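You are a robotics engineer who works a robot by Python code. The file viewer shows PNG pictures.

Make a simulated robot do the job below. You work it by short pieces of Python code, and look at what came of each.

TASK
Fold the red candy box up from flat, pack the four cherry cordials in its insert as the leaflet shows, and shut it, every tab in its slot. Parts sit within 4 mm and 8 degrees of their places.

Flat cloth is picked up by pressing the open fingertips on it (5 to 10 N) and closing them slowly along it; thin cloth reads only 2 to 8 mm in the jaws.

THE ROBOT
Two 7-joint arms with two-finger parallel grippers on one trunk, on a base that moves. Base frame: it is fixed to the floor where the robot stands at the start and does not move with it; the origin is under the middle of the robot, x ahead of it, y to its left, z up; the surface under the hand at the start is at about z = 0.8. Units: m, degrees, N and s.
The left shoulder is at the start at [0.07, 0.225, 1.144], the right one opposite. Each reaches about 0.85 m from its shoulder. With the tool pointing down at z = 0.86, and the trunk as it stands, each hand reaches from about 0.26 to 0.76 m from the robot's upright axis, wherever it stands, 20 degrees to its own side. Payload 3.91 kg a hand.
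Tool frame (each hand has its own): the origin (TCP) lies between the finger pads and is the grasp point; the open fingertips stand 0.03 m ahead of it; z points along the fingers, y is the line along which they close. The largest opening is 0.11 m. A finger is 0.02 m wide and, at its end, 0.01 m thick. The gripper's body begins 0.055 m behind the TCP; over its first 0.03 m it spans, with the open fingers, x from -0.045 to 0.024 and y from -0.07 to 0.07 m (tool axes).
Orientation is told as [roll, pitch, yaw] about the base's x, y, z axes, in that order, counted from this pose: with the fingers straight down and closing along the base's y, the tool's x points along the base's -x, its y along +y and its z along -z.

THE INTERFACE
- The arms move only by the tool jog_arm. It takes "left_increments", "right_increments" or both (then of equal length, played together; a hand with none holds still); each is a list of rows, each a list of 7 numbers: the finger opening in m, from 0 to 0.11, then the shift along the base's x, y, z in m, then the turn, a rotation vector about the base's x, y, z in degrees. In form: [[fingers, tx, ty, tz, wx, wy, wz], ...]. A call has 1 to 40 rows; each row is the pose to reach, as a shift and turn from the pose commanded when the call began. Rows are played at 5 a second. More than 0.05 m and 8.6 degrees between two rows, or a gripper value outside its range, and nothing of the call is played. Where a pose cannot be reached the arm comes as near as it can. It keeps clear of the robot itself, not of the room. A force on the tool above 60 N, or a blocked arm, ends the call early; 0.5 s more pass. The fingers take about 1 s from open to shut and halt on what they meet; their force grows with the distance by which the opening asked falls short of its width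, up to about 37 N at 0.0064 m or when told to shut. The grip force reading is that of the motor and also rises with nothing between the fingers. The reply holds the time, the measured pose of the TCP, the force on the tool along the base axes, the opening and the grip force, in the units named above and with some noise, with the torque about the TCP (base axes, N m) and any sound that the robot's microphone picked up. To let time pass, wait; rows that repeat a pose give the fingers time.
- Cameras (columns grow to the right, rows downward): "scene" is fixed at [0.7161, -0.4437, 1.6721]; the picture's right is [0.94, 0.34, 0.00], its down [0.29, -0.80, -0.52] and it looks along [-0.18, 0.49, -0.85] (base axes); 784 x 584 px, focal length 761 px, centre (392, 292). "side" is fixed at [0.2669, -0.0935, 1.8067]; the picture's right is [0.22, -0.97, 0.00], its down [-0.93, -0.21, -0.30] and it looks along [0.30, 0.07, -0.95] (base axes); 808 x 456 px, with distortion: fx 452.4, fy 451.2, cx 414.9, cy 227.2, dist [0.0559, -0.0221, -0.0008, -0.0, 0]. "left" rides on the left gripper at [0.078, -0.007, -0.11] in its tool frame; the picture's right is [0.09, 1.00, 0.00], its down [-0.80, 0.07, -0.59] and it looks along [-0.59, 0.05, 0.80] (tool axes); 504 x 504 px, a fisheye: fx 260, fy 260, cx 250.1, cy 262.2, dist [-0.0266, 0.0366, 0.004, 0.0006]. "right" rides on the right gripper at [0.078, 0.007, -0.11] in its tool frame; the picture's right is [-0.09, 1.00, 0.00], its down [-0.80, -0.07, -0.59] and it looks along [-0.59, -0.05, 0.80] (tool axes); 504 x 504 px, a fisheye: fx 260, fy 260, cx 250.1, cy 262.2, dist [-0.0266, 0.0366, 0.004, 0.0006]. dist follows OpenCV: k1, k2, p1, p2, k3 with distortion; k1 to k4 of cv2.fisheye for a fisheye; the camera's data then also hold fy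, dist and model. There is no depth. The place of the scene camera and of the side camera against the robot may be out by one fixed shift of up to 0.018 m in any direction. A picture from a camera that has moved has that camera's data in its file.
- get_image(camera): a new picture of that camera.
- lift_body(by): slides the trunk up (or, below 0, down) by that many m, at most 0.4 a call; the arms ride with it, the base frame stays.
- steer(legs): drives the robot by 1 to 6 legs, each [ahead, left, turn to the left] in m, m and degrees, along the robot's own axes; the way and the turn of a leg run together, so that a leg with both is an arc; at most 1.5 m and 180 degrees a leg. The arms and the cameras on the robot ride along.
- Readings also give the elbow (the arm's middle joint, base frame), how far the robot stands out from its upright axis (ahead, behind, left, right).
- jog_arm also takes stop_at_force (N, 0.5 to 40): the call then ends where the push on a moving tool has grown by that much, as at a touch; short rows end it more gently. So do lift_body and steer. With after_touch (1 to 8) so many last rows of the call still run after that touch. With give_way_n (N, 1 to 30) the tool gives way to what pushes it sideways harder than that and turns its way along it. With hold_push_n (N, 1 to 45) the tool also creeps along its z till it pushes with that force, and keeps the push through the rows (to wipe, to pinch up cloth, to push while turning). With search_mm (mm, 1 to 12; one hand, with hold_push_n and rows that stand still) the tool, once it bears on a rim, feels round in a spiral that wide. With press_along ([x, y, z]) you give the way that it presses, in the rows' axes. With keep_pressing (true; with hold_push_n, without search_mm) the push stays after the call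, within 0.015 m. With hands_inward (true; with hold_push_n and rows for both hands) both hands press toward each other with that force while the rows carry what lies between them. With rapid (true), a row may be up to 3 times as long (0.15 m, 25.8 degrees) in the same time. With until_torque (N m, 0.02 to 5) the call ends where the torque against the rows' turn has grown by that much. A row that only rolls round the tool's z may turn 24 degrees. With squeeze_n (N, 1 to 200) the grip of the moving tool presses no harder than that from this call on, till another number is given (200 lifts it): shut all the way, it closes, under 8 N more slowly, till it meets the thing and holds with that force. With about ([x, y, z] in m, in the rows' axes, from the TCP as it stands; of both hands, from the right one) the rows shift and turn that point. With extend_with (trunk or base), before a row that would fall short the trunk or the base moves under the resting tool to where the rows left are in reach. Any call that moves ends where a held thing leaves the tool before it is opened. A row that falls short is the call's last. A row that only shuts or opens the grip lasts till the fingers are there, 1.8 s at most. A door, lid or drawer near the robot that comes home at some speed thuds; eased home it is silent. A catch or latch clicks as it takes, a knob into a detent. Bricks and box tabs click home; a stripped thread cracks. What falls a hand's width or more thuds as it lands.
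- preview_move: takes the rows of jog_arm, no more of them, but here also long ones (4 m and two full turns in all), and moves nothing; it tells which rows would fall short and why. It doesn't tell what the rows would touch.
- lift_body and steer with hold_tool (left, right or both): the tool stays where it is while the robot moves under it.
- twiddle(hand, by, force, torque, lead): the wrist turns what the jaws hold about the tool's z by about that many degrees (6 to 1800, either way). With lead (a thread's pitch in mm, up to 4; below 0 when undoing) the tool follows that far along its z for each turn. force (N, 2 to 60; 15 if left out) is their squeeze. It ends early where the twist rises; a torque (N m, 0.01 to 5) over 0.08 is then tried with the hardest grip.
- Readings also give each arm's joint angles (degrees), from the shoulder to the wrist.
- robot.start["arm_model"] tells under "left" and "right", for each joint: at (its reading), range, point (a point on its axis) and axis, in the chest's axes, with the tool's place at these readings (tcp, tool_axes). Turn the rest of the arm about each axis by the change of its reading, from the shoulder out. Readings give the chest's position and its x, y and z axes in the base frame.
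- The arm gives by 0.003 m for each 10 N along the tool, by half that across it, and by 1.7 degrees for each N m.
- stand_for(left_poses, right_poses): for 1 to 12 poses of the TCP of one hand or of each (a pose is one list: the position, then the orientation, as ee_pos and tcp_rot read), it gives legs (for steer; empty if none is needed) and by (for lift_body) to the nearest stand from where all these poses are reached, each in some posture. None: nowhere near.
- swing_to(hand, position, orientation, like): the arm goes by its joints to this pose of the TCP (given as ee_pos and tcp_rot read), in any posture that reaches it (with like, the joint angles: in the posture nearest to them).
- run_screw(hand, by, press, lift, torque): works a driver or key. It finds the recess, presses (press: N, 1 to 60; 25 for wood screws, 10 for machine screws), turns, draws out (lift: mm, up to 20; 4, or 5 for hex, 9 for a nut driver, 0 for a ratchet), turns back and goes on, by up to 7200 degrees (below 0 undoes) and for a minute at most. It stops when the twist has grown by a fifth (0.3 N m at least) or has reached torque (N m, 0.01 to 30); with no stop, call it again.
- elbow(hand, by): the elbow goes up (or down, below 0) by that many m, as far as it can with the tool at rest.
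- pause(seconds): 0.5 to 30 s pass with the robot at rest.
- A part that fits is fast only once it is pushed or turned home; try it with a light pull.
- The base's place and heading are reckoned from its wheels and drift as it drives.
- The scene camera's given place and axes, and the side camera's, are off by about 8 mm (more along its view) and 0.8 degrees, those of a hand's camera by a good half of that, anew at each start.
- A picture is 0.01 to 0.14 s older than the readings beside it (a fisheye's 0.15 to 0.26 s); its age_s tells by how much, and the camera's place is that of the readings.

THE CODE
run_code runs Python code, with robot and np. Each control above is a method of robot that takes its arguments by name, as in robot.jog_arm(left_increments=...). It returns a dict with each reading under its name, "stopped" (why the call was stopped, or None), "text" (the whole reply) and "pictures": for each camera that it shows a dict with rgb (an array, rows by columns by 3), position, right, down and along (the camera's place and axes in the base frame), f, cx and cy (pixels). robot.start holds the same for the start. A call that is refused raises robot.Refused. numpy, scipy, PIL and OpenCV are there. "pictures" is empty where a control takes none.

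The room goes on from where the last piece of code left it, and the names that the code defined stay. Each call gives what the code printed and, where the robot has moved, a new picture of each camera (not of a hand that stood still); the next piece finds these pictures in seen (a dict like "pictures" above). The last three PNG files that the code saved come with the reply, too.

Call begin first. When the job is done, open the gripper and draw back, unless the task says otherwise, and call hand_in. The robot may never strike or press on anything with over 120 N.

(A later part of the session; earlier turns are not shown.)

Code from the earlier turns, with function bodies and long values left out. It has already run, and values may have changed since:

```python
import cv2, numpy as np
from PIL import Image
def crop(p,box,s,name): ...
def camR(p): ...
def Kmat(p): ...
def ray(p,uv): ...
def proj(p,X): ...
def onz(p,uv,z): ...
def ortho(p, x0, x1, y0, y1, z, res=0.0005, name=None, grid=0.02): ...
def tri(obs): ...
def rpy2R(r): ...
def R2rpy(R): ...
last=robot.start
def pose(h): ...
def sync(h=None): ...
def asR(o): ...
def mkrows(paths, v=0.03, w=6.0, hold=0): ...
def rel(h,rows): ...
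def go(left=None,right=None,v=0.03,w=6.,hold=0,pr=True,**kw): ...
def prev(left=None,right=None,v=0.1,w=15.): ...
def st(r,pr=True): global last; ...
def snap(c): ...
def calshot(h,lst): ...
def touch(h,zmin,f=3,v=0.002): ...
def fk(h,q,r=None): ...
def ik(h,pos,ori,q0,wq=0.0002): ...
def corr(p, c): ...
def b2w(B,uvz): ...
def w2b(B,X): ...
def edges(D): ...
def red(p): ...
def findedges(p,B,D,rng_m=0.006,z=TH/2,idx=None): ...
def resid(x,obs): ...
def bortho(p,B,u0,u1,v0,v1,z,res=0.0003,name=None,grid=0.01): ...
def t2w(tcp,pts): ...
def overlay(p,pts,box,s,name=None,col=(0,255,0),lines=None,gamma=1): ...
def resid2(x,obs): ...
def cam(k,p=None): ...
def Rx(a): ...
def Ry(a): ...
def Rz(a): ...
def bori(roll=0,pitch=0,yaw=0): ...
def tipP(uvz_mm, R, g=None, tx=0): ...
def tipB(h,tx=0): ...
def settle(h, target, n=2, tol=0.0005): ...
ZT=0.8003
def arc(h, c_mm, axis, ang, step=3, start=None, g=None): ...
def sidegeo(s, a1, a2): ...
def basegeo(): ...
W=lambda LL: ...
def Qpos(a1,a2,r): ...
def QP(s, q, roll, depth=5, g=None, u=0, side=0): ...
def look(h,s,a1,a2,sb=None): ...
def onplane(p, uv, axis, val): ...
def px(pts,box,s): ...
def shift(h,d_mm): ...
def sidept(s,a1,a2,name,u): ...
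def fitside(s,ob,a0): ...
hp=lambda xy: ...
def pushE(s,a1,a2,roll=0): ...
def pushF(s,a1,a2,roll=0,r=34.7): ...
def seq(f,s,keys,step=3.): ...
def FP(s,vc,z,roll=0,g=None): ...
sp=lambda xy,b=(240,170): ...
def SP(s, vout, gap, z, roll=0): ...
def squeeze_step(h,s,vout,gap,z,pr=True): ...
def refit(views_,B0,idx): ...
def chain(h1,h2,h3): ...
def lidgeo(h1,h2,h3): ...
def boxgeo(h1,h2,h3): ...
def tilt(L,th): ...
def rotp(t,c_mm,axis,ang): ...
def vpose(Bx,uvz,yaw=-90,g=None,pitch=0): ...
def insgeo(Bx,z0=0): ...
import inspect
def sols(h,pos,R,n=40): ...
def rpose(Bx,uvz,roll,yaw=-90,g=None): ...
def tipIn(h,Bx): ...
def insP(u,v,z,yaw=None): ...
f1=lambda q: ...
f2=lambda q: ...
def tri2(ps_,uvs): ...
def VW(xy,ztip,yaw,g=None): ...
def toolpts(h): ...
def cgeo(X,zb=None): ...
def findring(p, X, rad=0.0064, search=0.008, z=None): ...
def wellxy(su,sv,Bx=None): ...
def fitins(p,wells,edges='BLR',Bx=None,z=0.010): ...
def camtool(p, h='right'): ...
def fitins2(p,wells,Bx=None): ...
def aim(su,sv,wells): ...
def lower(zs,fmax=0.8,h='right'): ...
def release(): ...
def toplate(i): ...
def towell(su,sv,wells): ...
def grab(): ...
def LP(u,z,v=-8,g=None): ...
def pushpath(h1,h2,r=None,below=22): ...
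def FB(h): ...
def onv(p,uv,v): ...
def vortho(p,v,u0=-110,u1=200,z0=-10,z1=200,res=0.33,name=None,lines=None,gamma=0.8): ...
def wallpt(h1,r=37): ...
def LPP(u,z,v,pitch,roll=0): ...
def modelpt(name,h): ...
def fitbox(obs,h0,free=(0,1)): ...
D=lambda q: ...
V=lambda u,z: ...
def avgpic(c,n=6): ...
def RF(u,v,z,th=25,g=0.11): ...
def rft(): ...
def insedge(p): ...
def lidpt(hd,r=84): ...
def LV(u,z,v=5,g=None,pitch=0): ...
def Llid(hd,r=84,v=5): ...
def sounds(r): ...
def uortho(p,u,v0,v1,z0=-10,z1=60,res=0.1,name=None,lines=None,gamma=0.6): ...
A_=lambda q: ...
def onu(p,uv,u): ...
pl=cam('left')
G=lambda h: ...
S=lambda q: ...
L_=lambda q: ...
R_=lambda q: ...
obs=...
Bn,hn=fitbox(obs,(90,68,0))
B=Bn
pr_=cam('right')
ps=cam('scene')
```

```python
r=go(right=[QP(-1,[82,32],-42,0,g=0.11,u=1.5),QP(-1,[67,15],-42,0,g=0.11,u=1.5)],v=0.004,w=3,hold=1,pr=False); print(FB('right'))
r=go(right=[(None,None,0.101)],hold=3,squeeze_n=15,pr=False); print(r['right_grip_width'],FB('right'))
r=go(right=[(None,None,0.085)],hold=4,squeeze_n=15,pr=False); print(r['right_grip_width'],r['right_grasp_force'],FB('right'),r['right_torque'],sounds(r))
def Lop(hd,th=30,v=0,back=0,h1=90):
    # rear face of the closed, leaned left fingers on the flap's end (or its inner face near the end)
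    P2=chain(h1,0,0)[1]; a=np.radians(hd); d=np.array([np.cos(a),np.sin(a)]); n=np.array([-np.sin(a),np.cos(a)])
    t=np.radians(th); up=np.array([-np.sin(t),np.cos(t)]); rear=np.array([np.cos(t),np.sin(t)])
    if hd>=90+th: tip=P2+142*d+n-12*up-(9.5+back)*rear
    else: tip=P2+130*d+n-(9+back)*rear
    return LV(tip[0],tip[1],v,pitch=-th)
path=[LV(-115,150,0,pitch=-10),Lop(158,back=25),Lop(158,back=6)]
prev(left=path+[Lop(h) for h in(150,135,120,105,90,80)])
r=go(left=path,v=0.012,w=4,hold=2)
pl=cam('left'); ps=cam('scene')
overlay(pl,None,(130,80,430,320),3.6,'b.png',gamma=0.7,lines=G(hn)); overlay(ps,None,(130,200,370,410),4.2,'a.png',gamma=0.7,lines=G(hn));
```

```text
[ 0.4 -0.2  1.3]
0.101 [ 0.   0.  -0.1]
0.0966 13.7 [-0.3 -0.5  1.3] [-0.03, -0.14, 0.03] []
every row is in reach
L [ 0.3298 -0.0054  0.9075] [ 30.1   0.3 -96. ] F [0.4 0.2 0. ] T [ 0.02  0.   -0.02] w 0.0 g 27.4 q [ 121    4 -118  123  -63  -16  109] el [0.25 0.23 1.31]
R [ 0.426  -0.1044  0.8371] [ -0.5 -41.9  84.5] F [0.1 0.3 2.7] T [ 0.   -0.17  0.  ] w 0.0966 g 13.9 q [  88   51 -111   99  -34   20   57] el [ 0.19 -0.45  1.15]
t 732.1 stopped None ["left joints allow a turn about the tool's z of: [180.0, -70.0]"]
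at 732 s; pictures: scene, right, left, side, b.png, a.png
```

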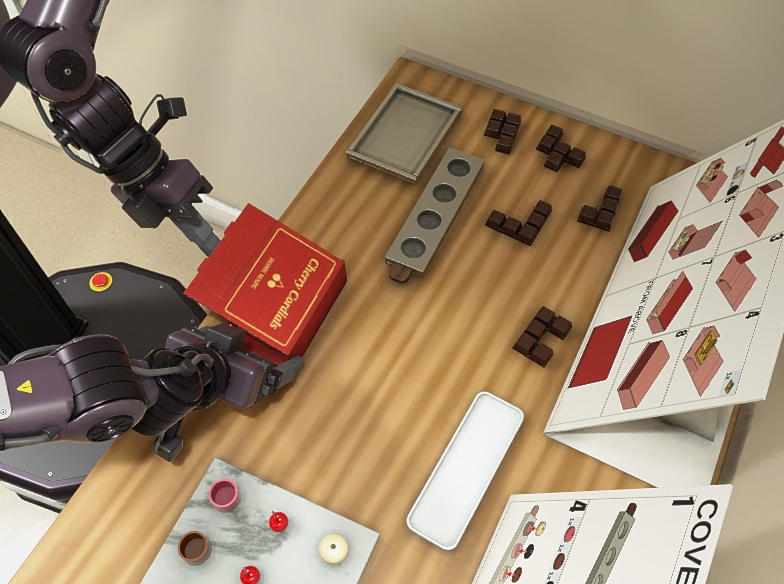

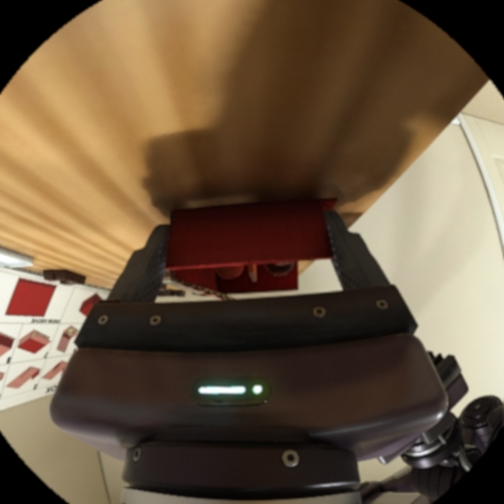

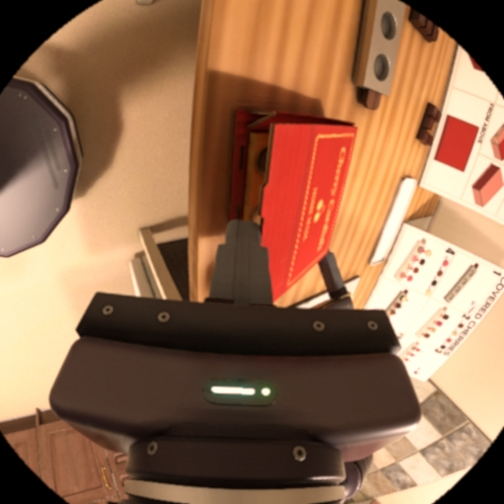

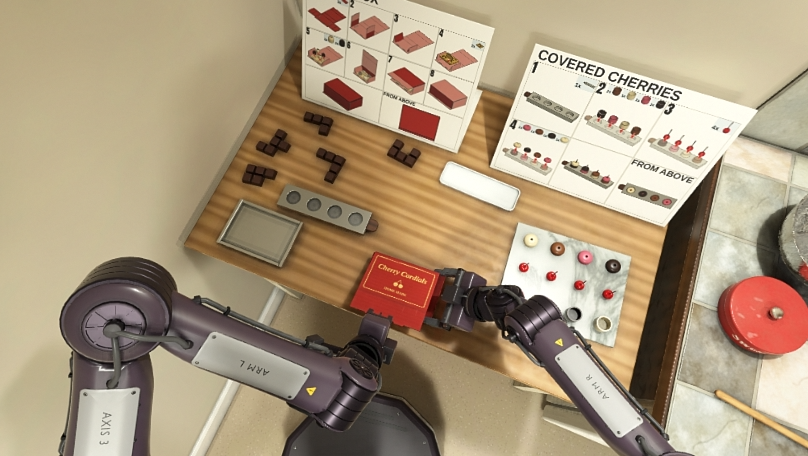

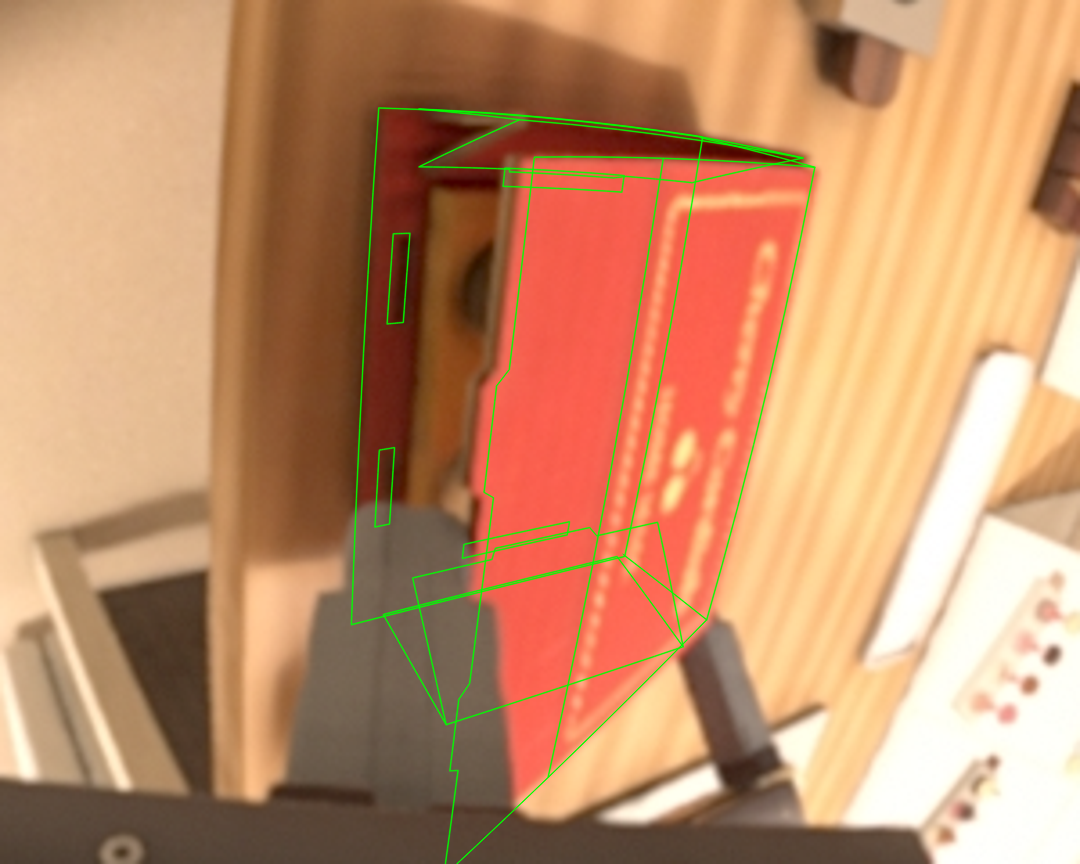

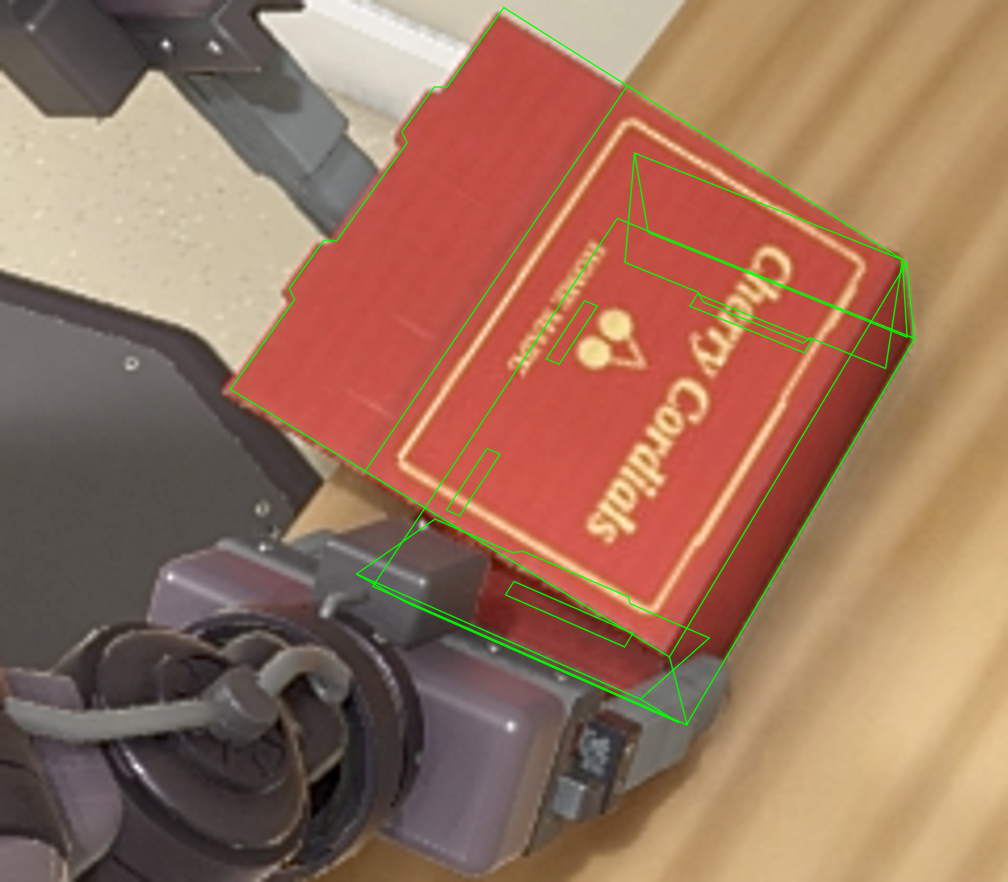

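```python
import inspect
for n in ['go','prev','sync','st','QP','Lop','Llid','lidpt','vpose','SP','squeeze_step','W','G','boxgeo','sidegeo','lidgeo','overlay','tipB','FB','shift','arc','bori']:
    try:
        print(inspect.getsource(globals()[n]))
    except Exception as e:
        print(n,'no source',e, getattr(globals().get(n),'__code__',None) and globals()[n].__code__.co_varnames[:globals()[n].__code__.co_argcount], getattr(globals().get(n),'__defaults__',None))
print(B,hn)
st()
```

```text
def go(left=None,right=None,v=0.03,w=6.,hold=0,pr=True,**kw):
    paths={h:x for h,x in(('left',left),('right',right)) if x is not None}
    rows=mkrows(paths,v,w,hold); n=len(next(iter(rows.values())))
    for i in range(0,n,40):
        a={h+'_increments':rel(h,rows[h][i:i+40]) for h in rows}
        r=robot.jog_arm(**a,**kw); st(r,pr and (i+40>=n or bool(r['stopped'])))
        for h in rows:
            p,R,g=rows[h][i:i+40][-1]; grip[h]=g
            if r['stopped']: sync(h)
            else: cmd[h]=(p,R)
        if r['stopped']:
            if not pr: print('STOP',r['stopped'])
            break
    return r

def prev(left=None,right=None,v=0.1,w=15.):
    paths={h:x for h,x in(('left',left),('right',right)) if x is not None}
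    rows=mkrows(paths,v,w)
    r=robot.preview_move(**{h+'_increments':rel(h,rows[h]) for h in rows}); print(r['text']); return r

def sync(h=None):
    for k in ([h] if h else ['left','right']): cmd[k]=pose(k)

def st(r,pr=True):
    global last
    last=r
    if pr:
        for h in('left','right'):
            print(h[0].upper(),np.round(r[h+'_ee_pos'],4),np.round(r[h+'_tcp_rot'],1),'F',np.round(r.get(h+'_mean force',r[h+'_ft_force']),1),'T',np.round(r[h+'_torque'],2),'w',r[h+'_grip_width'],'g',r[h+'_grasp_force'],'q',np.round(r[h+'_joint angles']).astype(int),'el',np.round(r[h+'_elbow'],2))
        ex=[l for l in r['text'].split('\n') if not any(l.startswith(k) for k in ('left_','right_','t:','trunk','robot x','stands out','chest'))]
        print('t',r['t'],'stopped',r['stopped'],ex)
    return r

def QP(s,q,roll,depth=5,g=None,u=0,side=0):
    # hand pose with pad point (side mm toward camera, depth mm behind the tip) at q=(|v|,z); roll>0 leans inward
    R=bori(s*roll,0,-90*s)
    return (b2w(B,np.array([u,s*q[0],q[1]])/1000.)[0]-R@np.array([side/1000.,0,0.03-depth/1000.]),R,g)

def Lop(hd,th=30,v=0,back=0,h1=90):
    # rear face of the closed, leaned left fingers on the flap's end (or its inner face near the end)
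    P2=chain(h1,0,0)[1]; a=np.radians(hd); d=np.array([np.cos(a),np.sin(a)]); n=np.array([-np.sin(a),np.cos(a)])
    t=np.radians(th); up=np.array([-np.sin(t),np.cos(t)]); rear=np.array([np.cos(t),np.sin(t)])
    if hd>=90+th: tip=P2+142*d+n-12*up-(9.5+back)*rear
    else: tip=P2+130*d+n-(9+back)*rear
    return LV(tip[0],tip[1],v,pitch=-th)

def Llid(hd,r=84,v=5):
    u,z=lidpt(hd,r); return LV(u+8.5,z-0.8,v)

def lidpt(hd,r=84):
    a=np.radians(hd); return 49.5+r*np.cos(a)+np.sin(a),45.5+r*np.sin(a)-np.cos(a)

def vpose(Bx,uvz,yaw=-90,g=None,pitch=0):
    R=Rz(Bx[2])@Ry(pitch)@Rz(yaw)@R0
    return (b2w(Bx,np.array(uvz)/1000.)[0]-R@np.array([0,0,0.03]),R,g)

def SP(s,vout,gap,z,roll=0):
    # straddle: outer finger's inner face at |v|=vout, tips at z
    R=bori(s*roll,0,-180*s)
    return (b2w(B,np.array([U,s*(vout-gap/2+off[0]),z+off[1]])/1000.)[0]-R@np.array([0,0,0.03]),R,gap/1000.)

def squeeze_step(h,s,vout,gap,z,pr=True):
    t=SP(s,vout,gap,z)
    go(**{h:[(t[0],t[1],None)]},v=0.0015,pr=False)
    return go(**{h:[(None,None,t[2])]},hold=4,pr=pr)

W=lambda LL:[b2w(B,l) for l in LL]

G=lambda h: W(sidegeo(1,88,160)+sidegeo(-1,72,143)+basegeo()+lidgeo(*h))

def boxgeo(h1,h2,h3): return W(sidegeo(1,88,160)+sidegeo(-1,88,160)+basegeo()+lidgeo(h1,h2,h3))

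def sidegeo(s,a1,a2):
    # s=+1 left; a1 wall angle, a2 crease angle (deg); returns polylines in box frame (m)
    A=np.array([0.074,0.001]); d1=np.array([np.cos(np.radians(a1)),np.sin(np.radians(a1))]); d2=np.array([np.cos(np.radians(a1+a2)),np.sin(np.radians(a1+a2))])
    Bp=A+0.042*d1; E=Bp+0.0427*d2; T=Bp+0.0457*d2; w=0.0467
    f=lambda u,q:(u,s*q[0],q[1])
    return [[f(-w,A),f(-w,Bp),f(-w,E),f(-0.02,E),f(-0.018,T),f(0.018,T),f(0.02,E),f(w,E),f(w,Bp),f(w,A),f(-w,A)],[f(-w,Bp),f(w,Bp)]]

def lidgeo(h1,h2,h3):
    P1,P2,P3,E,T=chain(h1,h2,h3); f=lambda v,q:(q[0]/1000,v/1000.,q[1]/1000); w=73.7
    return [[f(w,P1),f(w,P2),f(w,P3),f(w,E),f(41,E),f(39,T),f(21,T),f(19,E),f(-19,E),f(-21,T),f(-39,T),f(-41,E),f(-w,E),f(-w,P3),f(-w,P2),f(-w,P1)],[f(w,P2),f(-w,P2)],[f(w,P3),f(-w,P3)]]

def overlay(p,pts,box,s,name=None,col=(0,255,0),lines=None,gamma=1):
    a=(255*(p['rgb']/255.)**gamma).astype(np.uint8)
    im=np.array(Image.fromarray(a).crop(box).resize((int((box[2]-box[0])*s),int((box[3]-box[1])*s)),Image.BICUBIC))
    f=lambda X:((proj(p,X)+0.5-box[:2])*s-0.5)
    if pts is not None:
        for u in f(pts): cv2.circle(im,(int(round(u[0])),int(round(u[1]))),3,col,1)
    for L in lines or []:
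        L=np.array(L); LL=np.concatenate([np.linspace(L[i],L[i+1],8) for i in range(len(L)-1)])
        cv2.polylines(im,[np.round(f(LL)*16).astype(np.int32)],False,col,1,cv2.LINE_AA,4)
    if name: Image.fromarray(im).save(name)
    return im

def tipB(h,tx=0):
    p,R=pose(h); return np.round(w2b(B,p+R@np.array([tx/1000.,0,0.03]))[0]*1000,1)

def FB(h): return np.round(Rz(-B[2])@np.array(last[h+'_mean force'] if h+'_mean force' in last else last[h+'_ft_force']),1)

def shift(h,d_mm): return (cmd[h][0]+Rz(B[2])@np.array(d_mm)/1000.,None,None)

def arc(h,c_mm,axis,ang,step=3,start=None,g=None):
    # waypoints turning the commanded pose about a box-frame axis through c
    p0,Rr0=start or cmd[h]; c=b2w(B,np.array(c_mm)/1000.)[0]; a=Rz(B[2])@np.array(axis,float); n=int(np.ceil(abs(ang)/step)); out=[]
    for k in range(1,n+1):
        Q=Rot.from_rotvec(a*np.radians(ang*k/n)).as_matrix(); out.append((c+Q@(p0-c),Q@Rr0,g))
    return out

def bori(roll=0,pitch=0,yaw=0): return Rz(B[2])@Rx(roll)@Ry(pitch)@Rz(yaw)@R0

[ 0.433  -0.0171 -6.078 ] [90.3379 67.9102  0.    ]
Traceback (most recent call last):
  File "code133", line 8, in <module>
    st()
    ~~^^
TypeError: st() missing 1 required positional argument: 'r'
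at 732 s; pictures: none, as the robot has not moved
```

```python
r=robot.pause(seconds=0.5); st(r)
ps=cam('scene'); pl=cam('left'); prr=cam('right')
Image.fromarray(ps['rgb']).save('a.png'); 
Image.fromarray(np.hstack([pl['rgb'],prr['rgb']])).save('b.png')
print(tipB('left'),tipB('right'))
```

```text
L [ 0.3296 -0.0054  0.9075] [ 30.1   0.3 -96. ] F [0.  0.1 0.2] T [-0.02  0.   -0.01] w 0.0 g 27.3 q [ 121    4 -118  123  -63  -16  109] el [0.25 0.23 1.31]
R [ 0.426  -0.1044  0.8371] [ -0.5 -41.9  84.5] F [-0.6  0.2  2.6] T [-0.02 -0.2   0.  ] w 0.0966 g 13.6 q [  88   51 -111   99  -34   20   57] el [ 0.19 -0.45  1.15]
t 732.6 stopped None []
[-89.    0.9  81.2] [  2.4 -67.5  14.5]
at 733 s; pictures: scene, side, a.png, b.png
```

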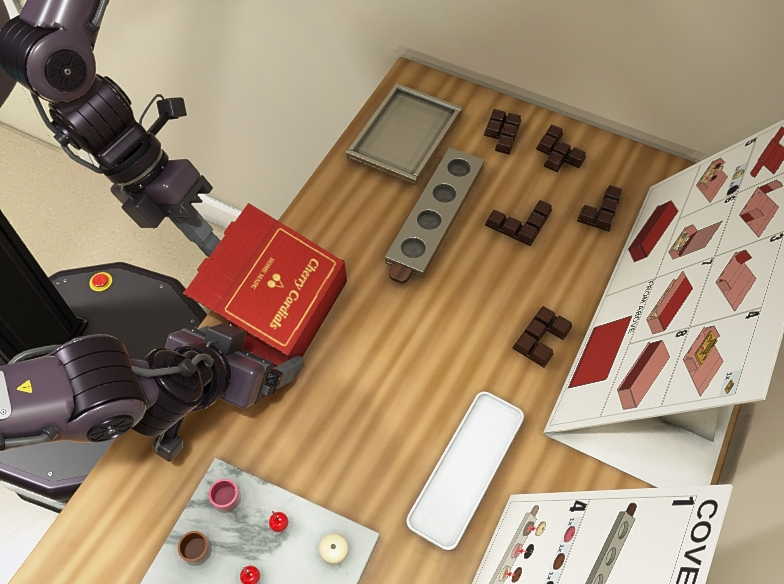

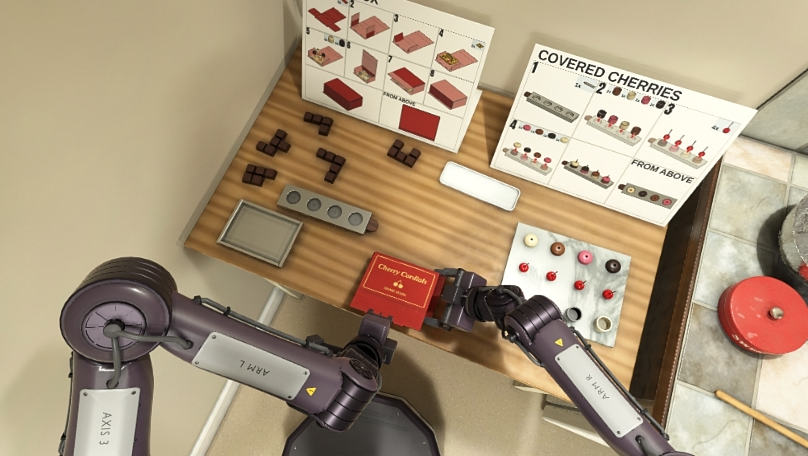

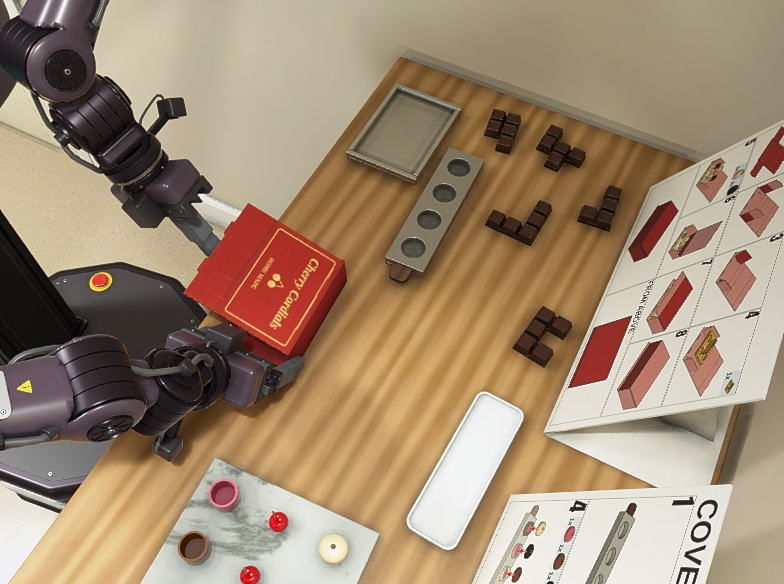

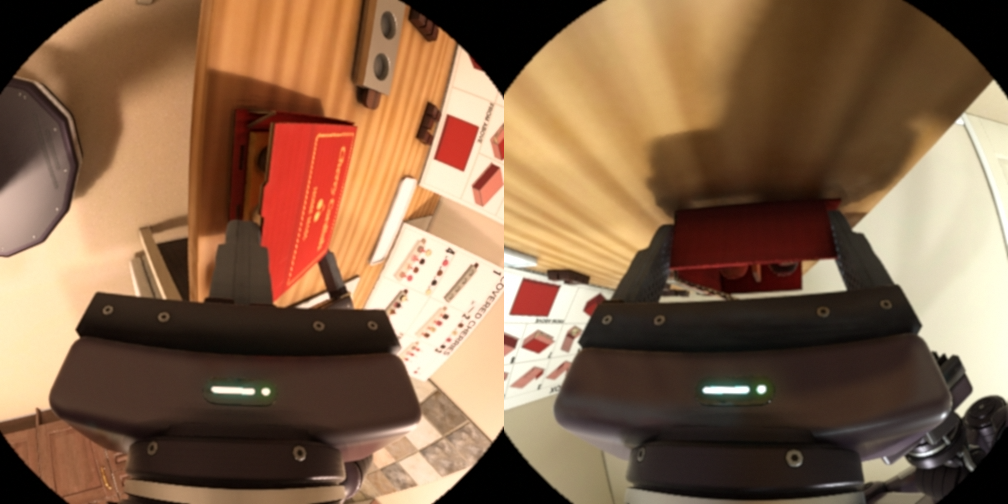

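```python
for hd in (158,154,150,145,140):
    r=go(left=[Lop(hd)],v=0.004,hold=2,pr=False,stop_at_force=6)
    print(hd,tipB('left'),FB('left'),FB('right'),r['stopped'],sounds(r))
    if r['stopped']: break
ps=cam('scene'); pl=cam('left')
overlay(ps,None,(150,130,400,400),3,'a.png',lines=G((90.3,49.7,0)))
overlay(pl,None,(150,50,450,350),2.5,'b.png',lines=G((90.3,49.7,0)))
```

```text
158 [-84.2   0.6  84.5] [-0.4 -0.3 -0. ] [ 0.3 -0.1  3. ] None []
154 [-81.3   1.2  93.3] [-0.4  0.1 -0.1] [0.2 0.4 3. ] None []
150 [-76.7  -0.3 100.1] [-0.4 -0.2  0.3] [ 0.5 -0.1  2.8] None []
145 [-69.9   0.1 111.7] [0.1 0.4 0.4] [ 0.4 -0.6  3.4] None []
140 [-64.    0.  121.5] [ 0.4 -0.2  0. ] [-0.1 -0.7  3.7] None []
at 739 s; pictures: scene, left, side, a.png, b.png
```

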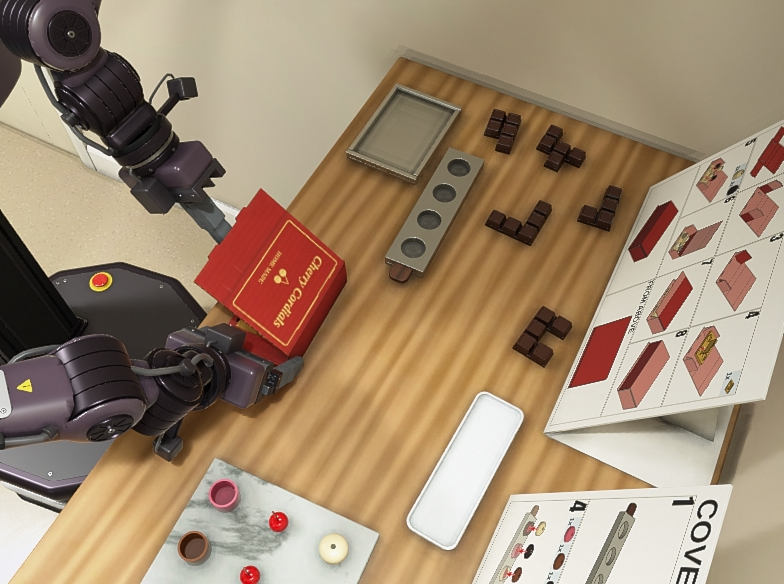

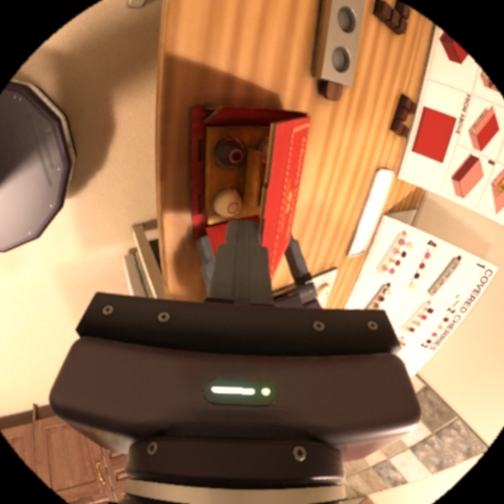

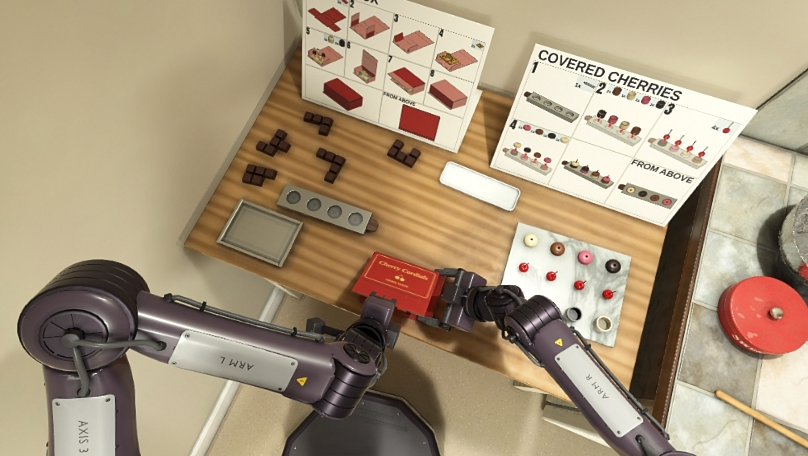

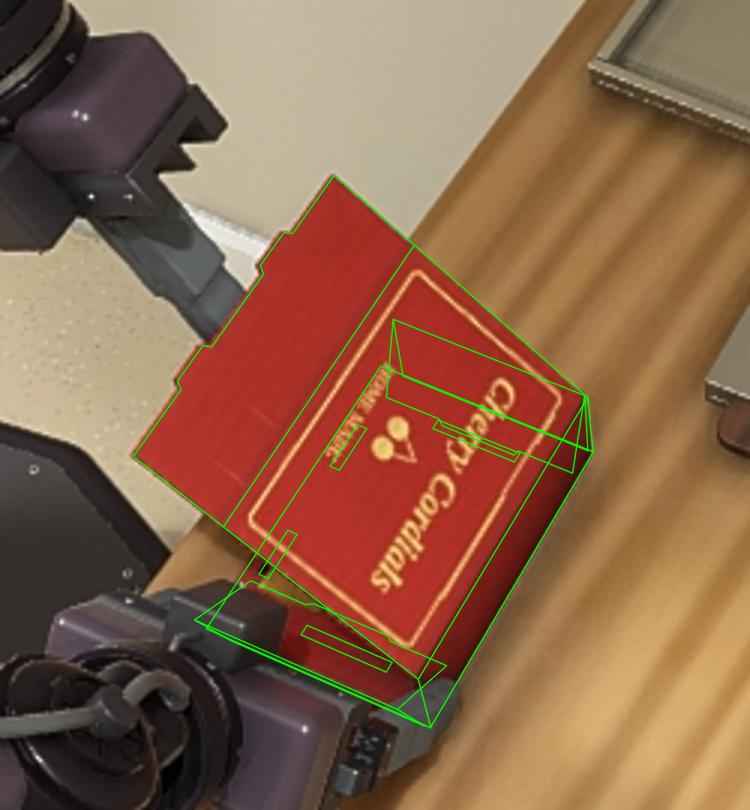

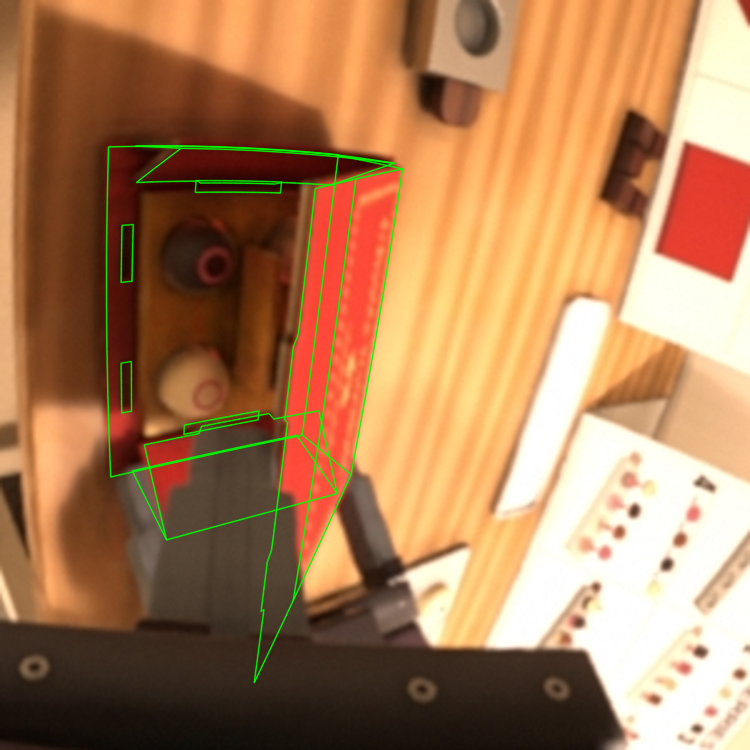

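```python
for hd in (133,126,120,114,107,100,95):
    r=go(left=[Lop(hd)],v=0.005,hold=2,pr=False,stop_at_force=6)
    print(hd,tipB('left'),FB('left'),FB('right'),r['stopped'],sounds(r),np.round(r['left_elbow'],2))
    if r['stopped']: break
ps=cam('scene'); pl=cam('left')
overlay(ps,None,(180,130,430,400),3,'a.png',lines=G((90.3,4.7,0)))
overlay(pl,None,(100,50,400,350),2.5,'b.png',lines=G((90.3,4.7,0)))
```

```text
133 [-50.7  -0.2 132.4] [-0.9 -0.3  0.1] [ 0.3 -0.1  3.6] None [] [0.24 0.25 1.33]
126 [-36.6   0.8 145.7] [-0.6 -0.3 -0.4] [-0.  -0.2  3. ] None [] [0.24 0.26 1.33]
120 [-24.5  -0.8 153.6] [-0.4  0.4 -0.6] [ 0.3 -0.4  3.3] None [] [0.24 0.26 1.33]
114 [-12.2  -1.4 160.1] [-0.2  0.2 -0.7] [-0.1 -0.3  3.5] None [] [0.23 0.26 1.33]
107 [  2.4  -1.8 165.5] [ 0.2 -0.3 -0.6] [-0.5 -0.4  3. ] None [] [0.23 0.26 1.33]
100 [ 18.5  -0.8 169.3] [-0.4  0.1 -0. ] [ 0.1 -0.1  3.6] None [] [0.23 0.25 1.33]
95 [ 30.2  -0.6 170.9] [-0.8  0.2 -0.4] [ 0.1 -0.7  2.8] None [] [0.23 0.25 1.33]
at 748 s; pictures: scene, left, side, a.png, b.png
```

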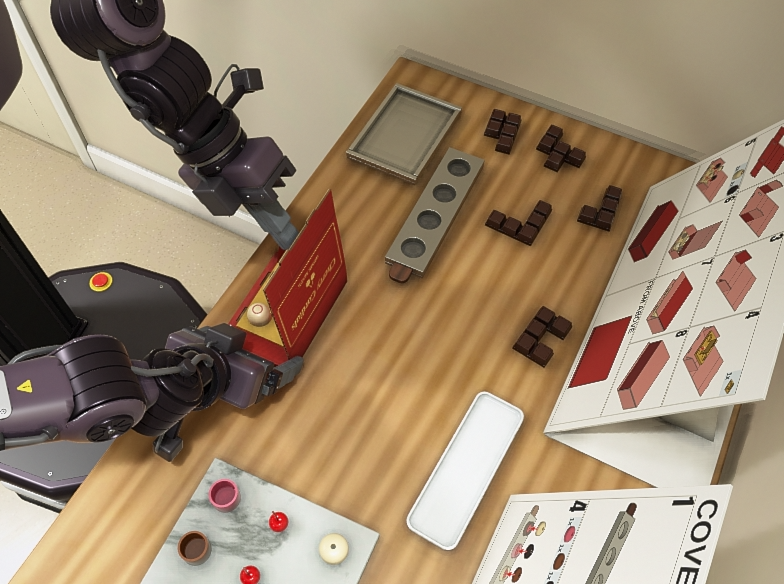

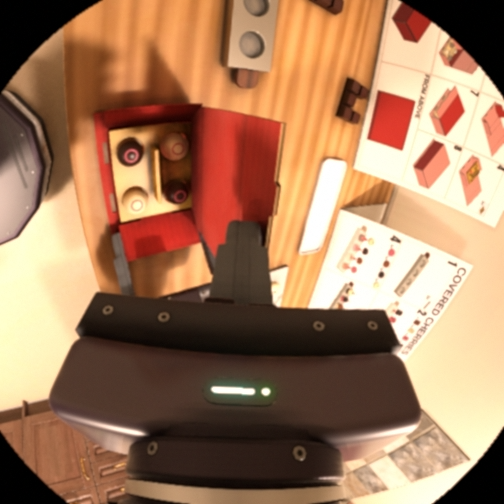

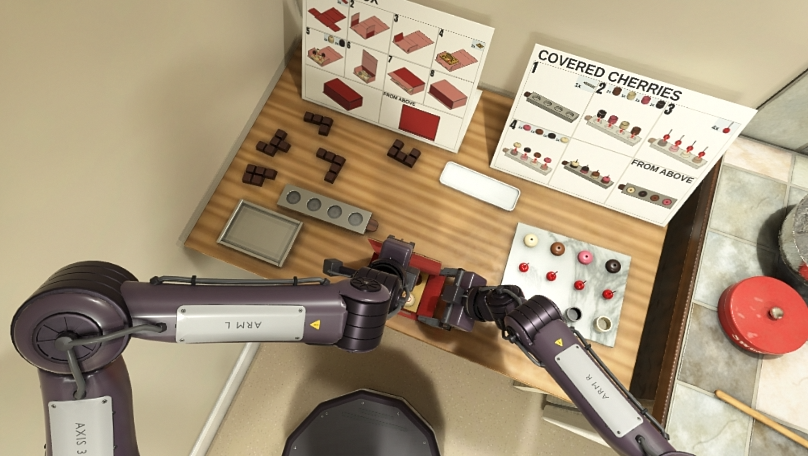

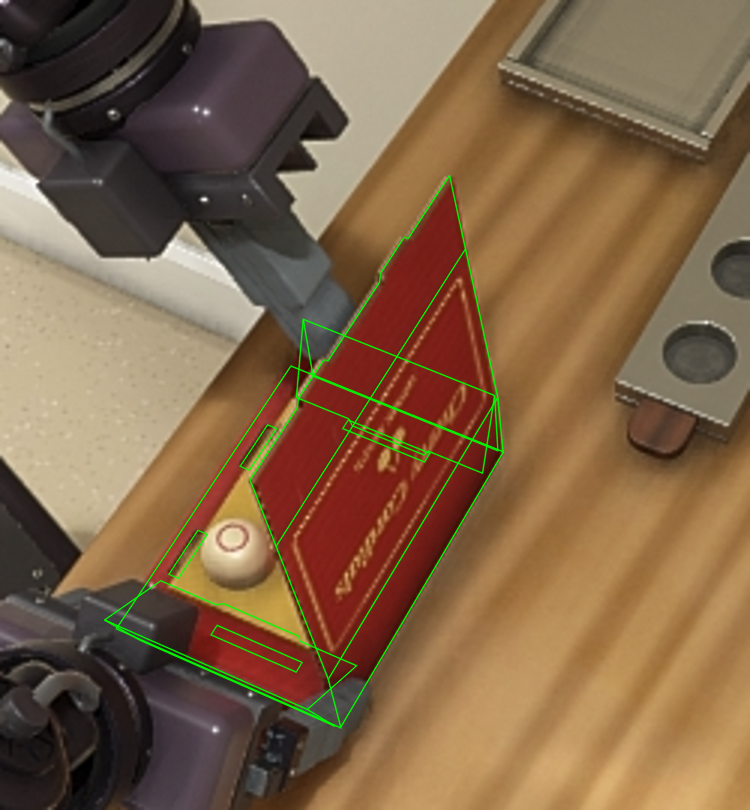

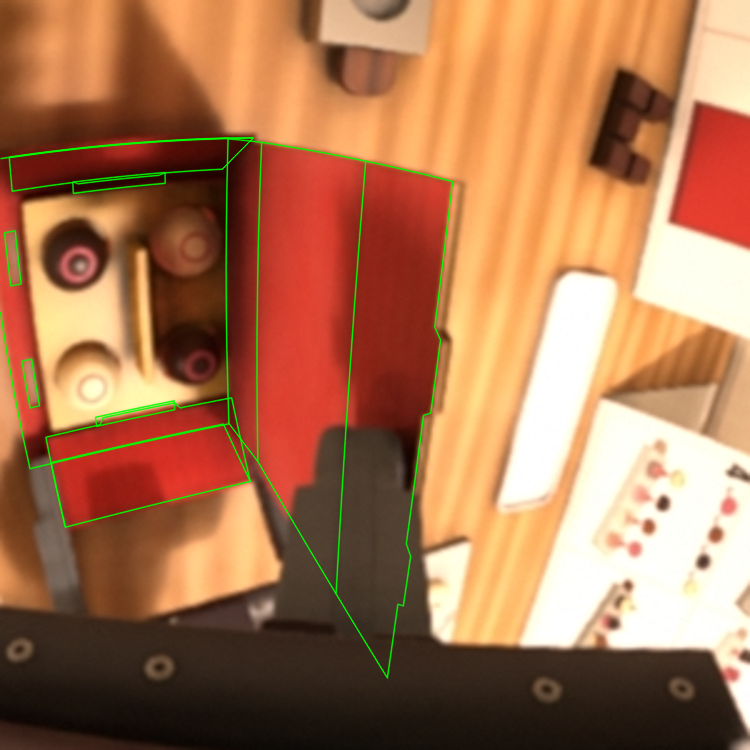

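```python
for hd in (90,84):
    r=go(left=[Lop(hd)],v=0.005,hold=3,pr=False,stop_at_force=6)
    print(hd,tipB('left'),FB('left'),FB('right'),r['stopped'],sounds(r),np.round(r['left_elbow'],2))
    if r['stopped']: break
r=go(left=[Lop(90),Lop(100),Lop(110),Lop(118)],v=0.006,hold=3)
ps=cam('scene'); pl=cam('left')
overlay(ps,None,(180,130,430,400),3,'a.png',lines=G((90.3,15,0)))
overlay(pl,None,(100,50,400,350),2.5,'b.png',lines=G((90.3,15,0)))
```

```text
90 [ 40.9  -2.4 171.3] [-0.2 -0.   0.1] [ 0.3 -0.3  3.1] None [] [0.24 0.25 1.33]
84 [ 53.5  -1.5 171.5] [-0.3  0.3 -0.4] [ 0.5 -0.6  3.4] None [] [0.24 0.24 1.33]
L [ 0.3982 -0.0143  0.9821] [ 30.1   0.3 -96. ] F [-0.2  0.4  0.3] T [ 0.03  0.   -0.03] w 0.0 g 27.0 q [ 127   10 -115  112  -63   -3   95] el [0.23 0.26 1.33]
R [ 0.4262 -0.1043  0.8371] [ -0.7 -42.   84.5] F [ 0.4 -0.6  3.1] T [ 0.04 -0.22  0.  ] w 0.0966 g 13.6 q [  89   51 -112   99  -33   20   58] el [ 0.19 -0.45  1.15]
t 754.5 stopped None ["left joints allow a turn about the tool's z of: [240.0, -80.0]"]
at 755 s; pictures: scene, left, side, a.png, b.png
```

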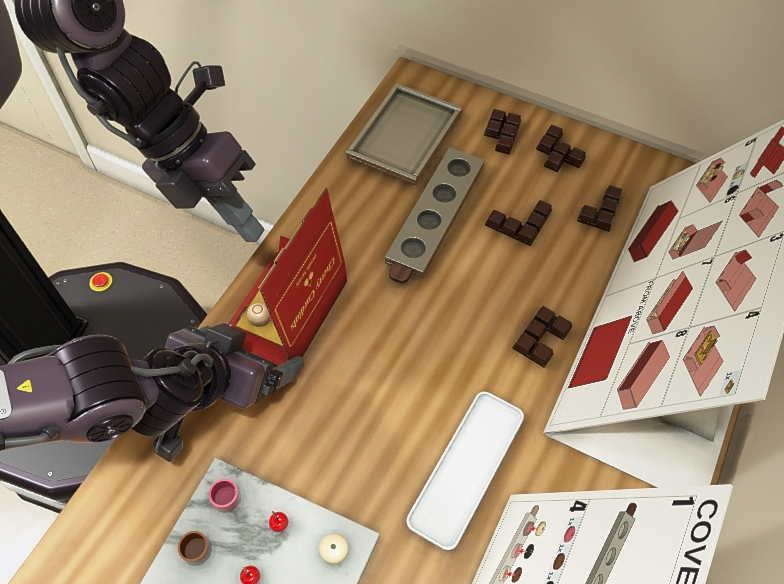

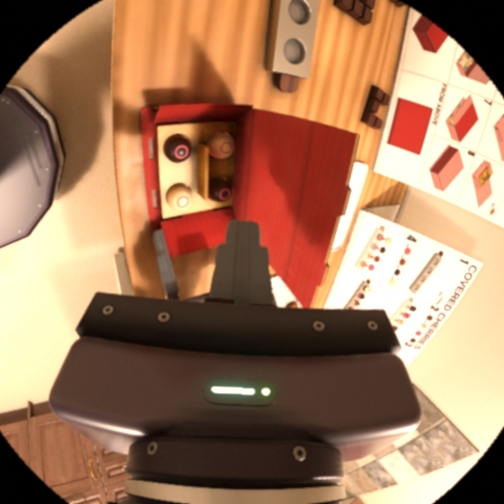

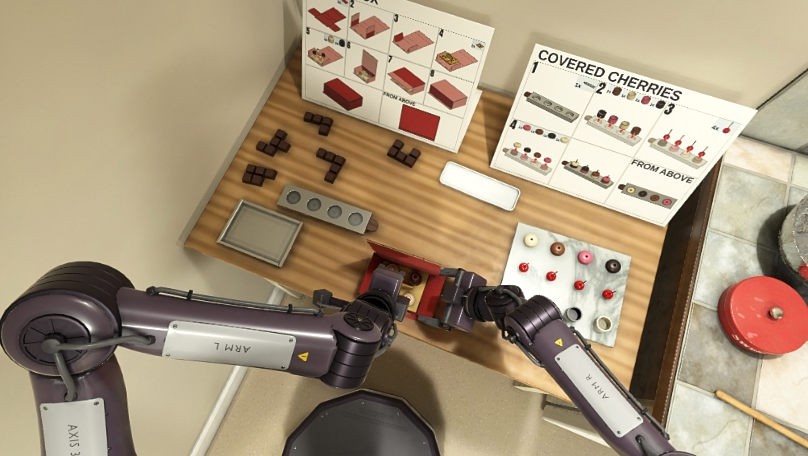

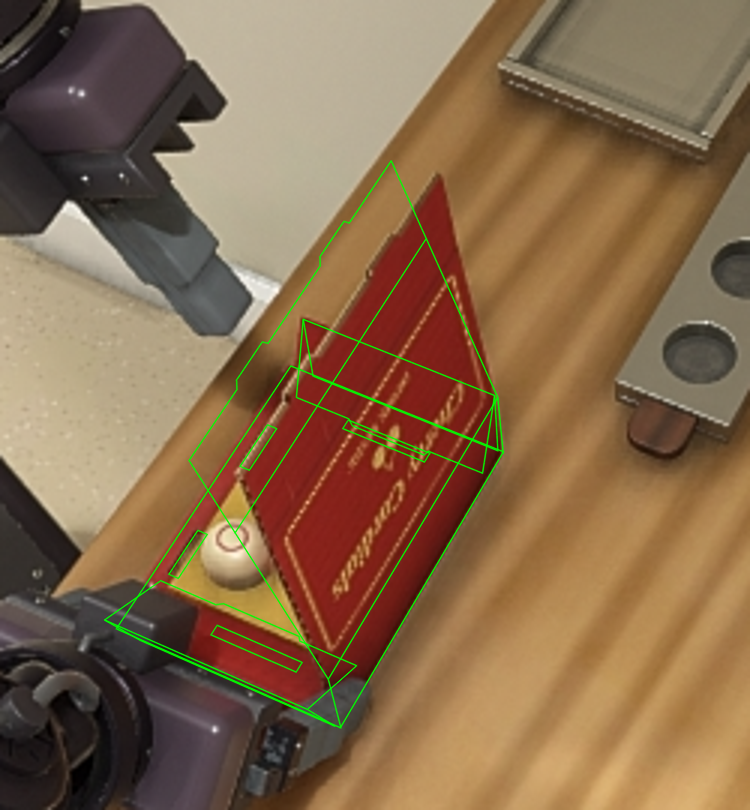

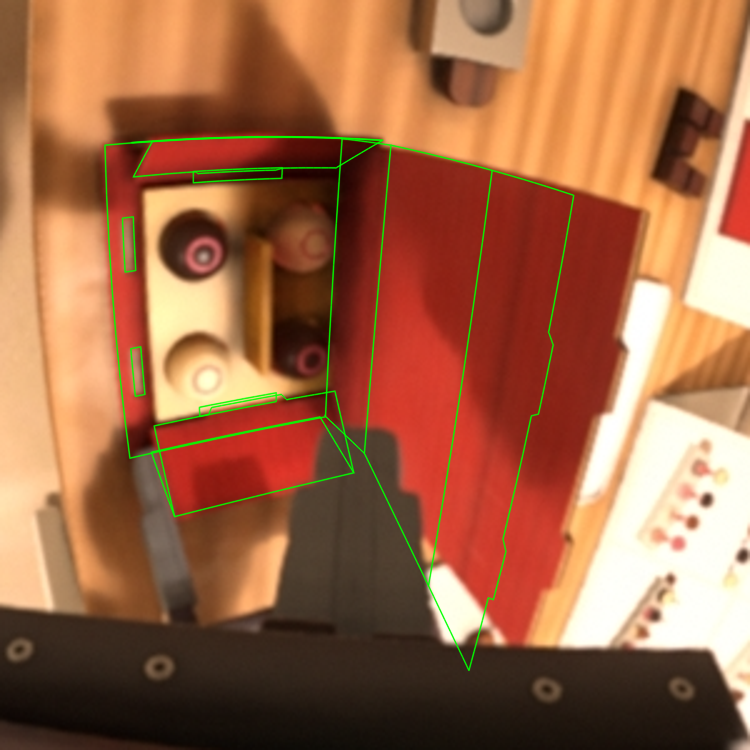

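```python
hn=np.array([90.3,6.7,0])
pl_=[LV(-30,165,60,pitch=-20), QP(1,[150,120],-30,0,g=0.11,u=-10), QP(1,[112,62],-42,0,g=0.11,u=1.5), QP(1,[67,15],-42,0,g=0.11,u=1.5)]
prev(left=pl_)
print(robot.start['arm_model']['right'])
```

```text
every row is in reach
{'at': [-15.21, 145.43, 35.31, 102.94, -82.27, 52.76, 132.55], 'range': [[-66.0, 170.0], [-23.0, 147.0], [-147.0, 147.0], [2.0, 144.0], [-84.0, 84.0], [-115.0, 115.0], [-172.0, 172.0]], 'point': [[0.0657, -0.154, 0.0006], [0.0657, -0.224, 0.0006], [0.0848, -0.275, 0.0723], [0.147, -0.3845, 0.2415], [0.384, -0.2251, 0.2359], [0.4247, -0.2691, 0.1909], [0.4251, -0.2691, 0.1359]], 'axis': [[0.0, -1.0, 0.0009], [-0.9659, 0.0002, 0.2587], [0.213, -0.5668, 0.7959], [-0.4385, 0.6725, 0.5963], [0.4031, -0.4458, 0.7992], [0.737, 0.6758, 0.0052], [0.0074, -0.0003, -1.0]], 'slides': [False, False, False, False, False, False, False], 'tcp': [0.4261, -0.2691, 0.0009], 'tool_axes': [[-1.0, 0.0006, -0.0074], [0.0006, 1.0, -0.0003], [0.0074, -0.0003, -1.0]]}
at 755 s; pictures: scene, side
```

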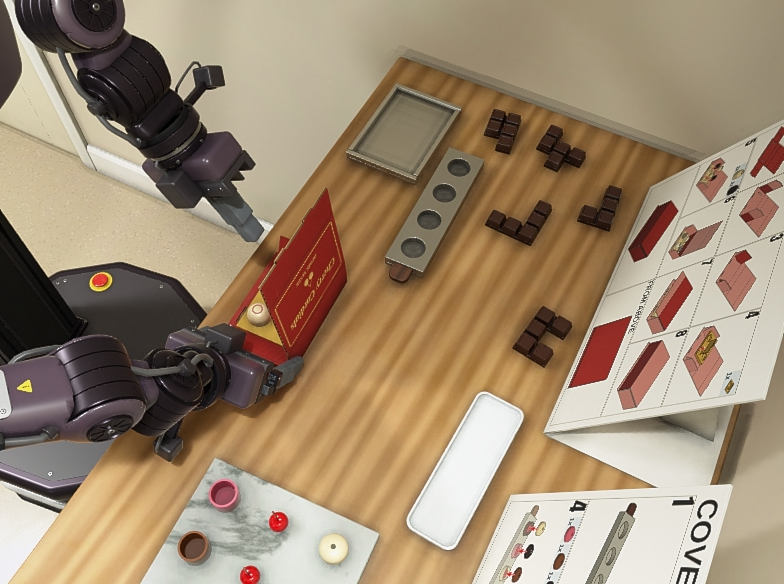

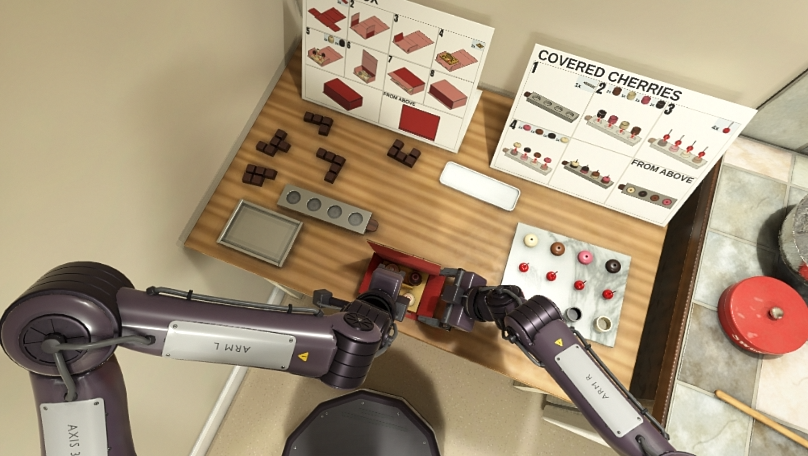

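```python
q=np.array(last['left_joint angles'],float)
for t in pl_:
    q,e=ik('left',t[0],t[1],q); P=fk('left',q)[2]; print(np.round(q),round(e,4),np.round(P[3],2),np.round(P[5],2))
print('left sols')
for q,el in sols('left',pl_[-1][0],pl_[-1][1],20): print(np.round(q),np.round(el,2))
for yaw,pit in((0,-10),(180,-30)):
    t=vpose(B,(-25,-72,20),yaw=yaw,pitch=pit); print('right',yaw,pit)
    for q,el in sols('right',t[0],t[1],14): print(np.round(q),np.round(el,2))
```

```text
[ 128.   21. -117.  112.  -63.    9.   84.] 0.0001 [0.22 0.31 1.33] [0.33 0.05 1.17]
[ 116.   44. -125.   95.  -48.   38.   53.] 0.0002 [0.2  0.42 1.25] [0.45 0.24 1.11]
[ 102.   44. -122.   89.  -34.   39.   53.] 0.0 [0.21 0.42 1.2 ] [0.46 0.24 1.03]
[  95.   38. -120.   87.  -29.   34.   55.] 0.0 [0.24 0.39 1.17] [0.46 0.2  0.98]
left sols
[ 108.   28. -146.   88.   -1.   37.   73.] [0.25 0.36 1.23]
[ 71.  39. -82.  81. -59.  21.  36.] [0.22 0.4  1.08]
[ 63.  37. -70.  79. -68.  15.  30.] [0.21 0.39 1.06]
[ 60.  36. -63.  78. -72.  12.  28.] [0.21 0.39 1.04]
[ 50.  29. -43.  74. -84.  -1.  22.] [0.2  0.36 1.  ]
[ 50.  29. -43.  74. -84.  -1.  22.] [0.2  0.36 1.  ]
[ 50.  29. -43.  74. -84.  -1.  22.] [0.2  0.36 1.  ]
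[102. -22. 140.  74.  84.  -1. 126.] [0.27 0.12 1.2 ]
right 0 -10
[ 124.    8. -143.  107.  -39.   10. -172.] [ 0.25 -0.26  1.31]
[  98.   26. -109.  103.  -72.   -6.  172.] [ 0.27 -0.34  1.19]
[ 85.  29. -93. 100. -83. -15. 167.] [ 0.26 -0.35  1.14]
[ 85.  29. -93. 100. -83. -15. 167.] [ 0.26 -0.35  1.14]
[ 84.  29. -92. 100. -84. -16. 167.] [ 0.26 -0.35  1.13]
[  22.   12.  -41.  107.   42. -115.    6.] [ 0.12 -0.28  0.89]
[  14.    3.  -26.  109.    8. -112.   25.] [ 0.08 -0.23  0.87]
[  10.  -15.   -6.  107.  -42. -115.   51.] [ 0.06 -0.14  0.88]
right 180 -30
[ 123.    4. -142.  118.  -44.  -18.   20.] [ 0.25 -0.24  1.31]
[ 83.  30. -97. 113. -82. -40.  -1.] [ 0.26 -0.36  1.13]
[ 80.  30. -94. 113. -84. -41.  -1.] [ 0.26 -0.36  1.11]
[   7.   14.  -29.  119.  -24.  -95. -118.] [ 0.04 -0.29  0.87]
[   7.   11.  -26.  119.  -34.  -96. -112.] [ 0.04 -0.28  0.87]
[   7.    6.  -21.  117.  -51.  -97. -103.] [ 0.04 -0.25  0.87]
at 755 s; pictures: none, as the robot has not moved
```

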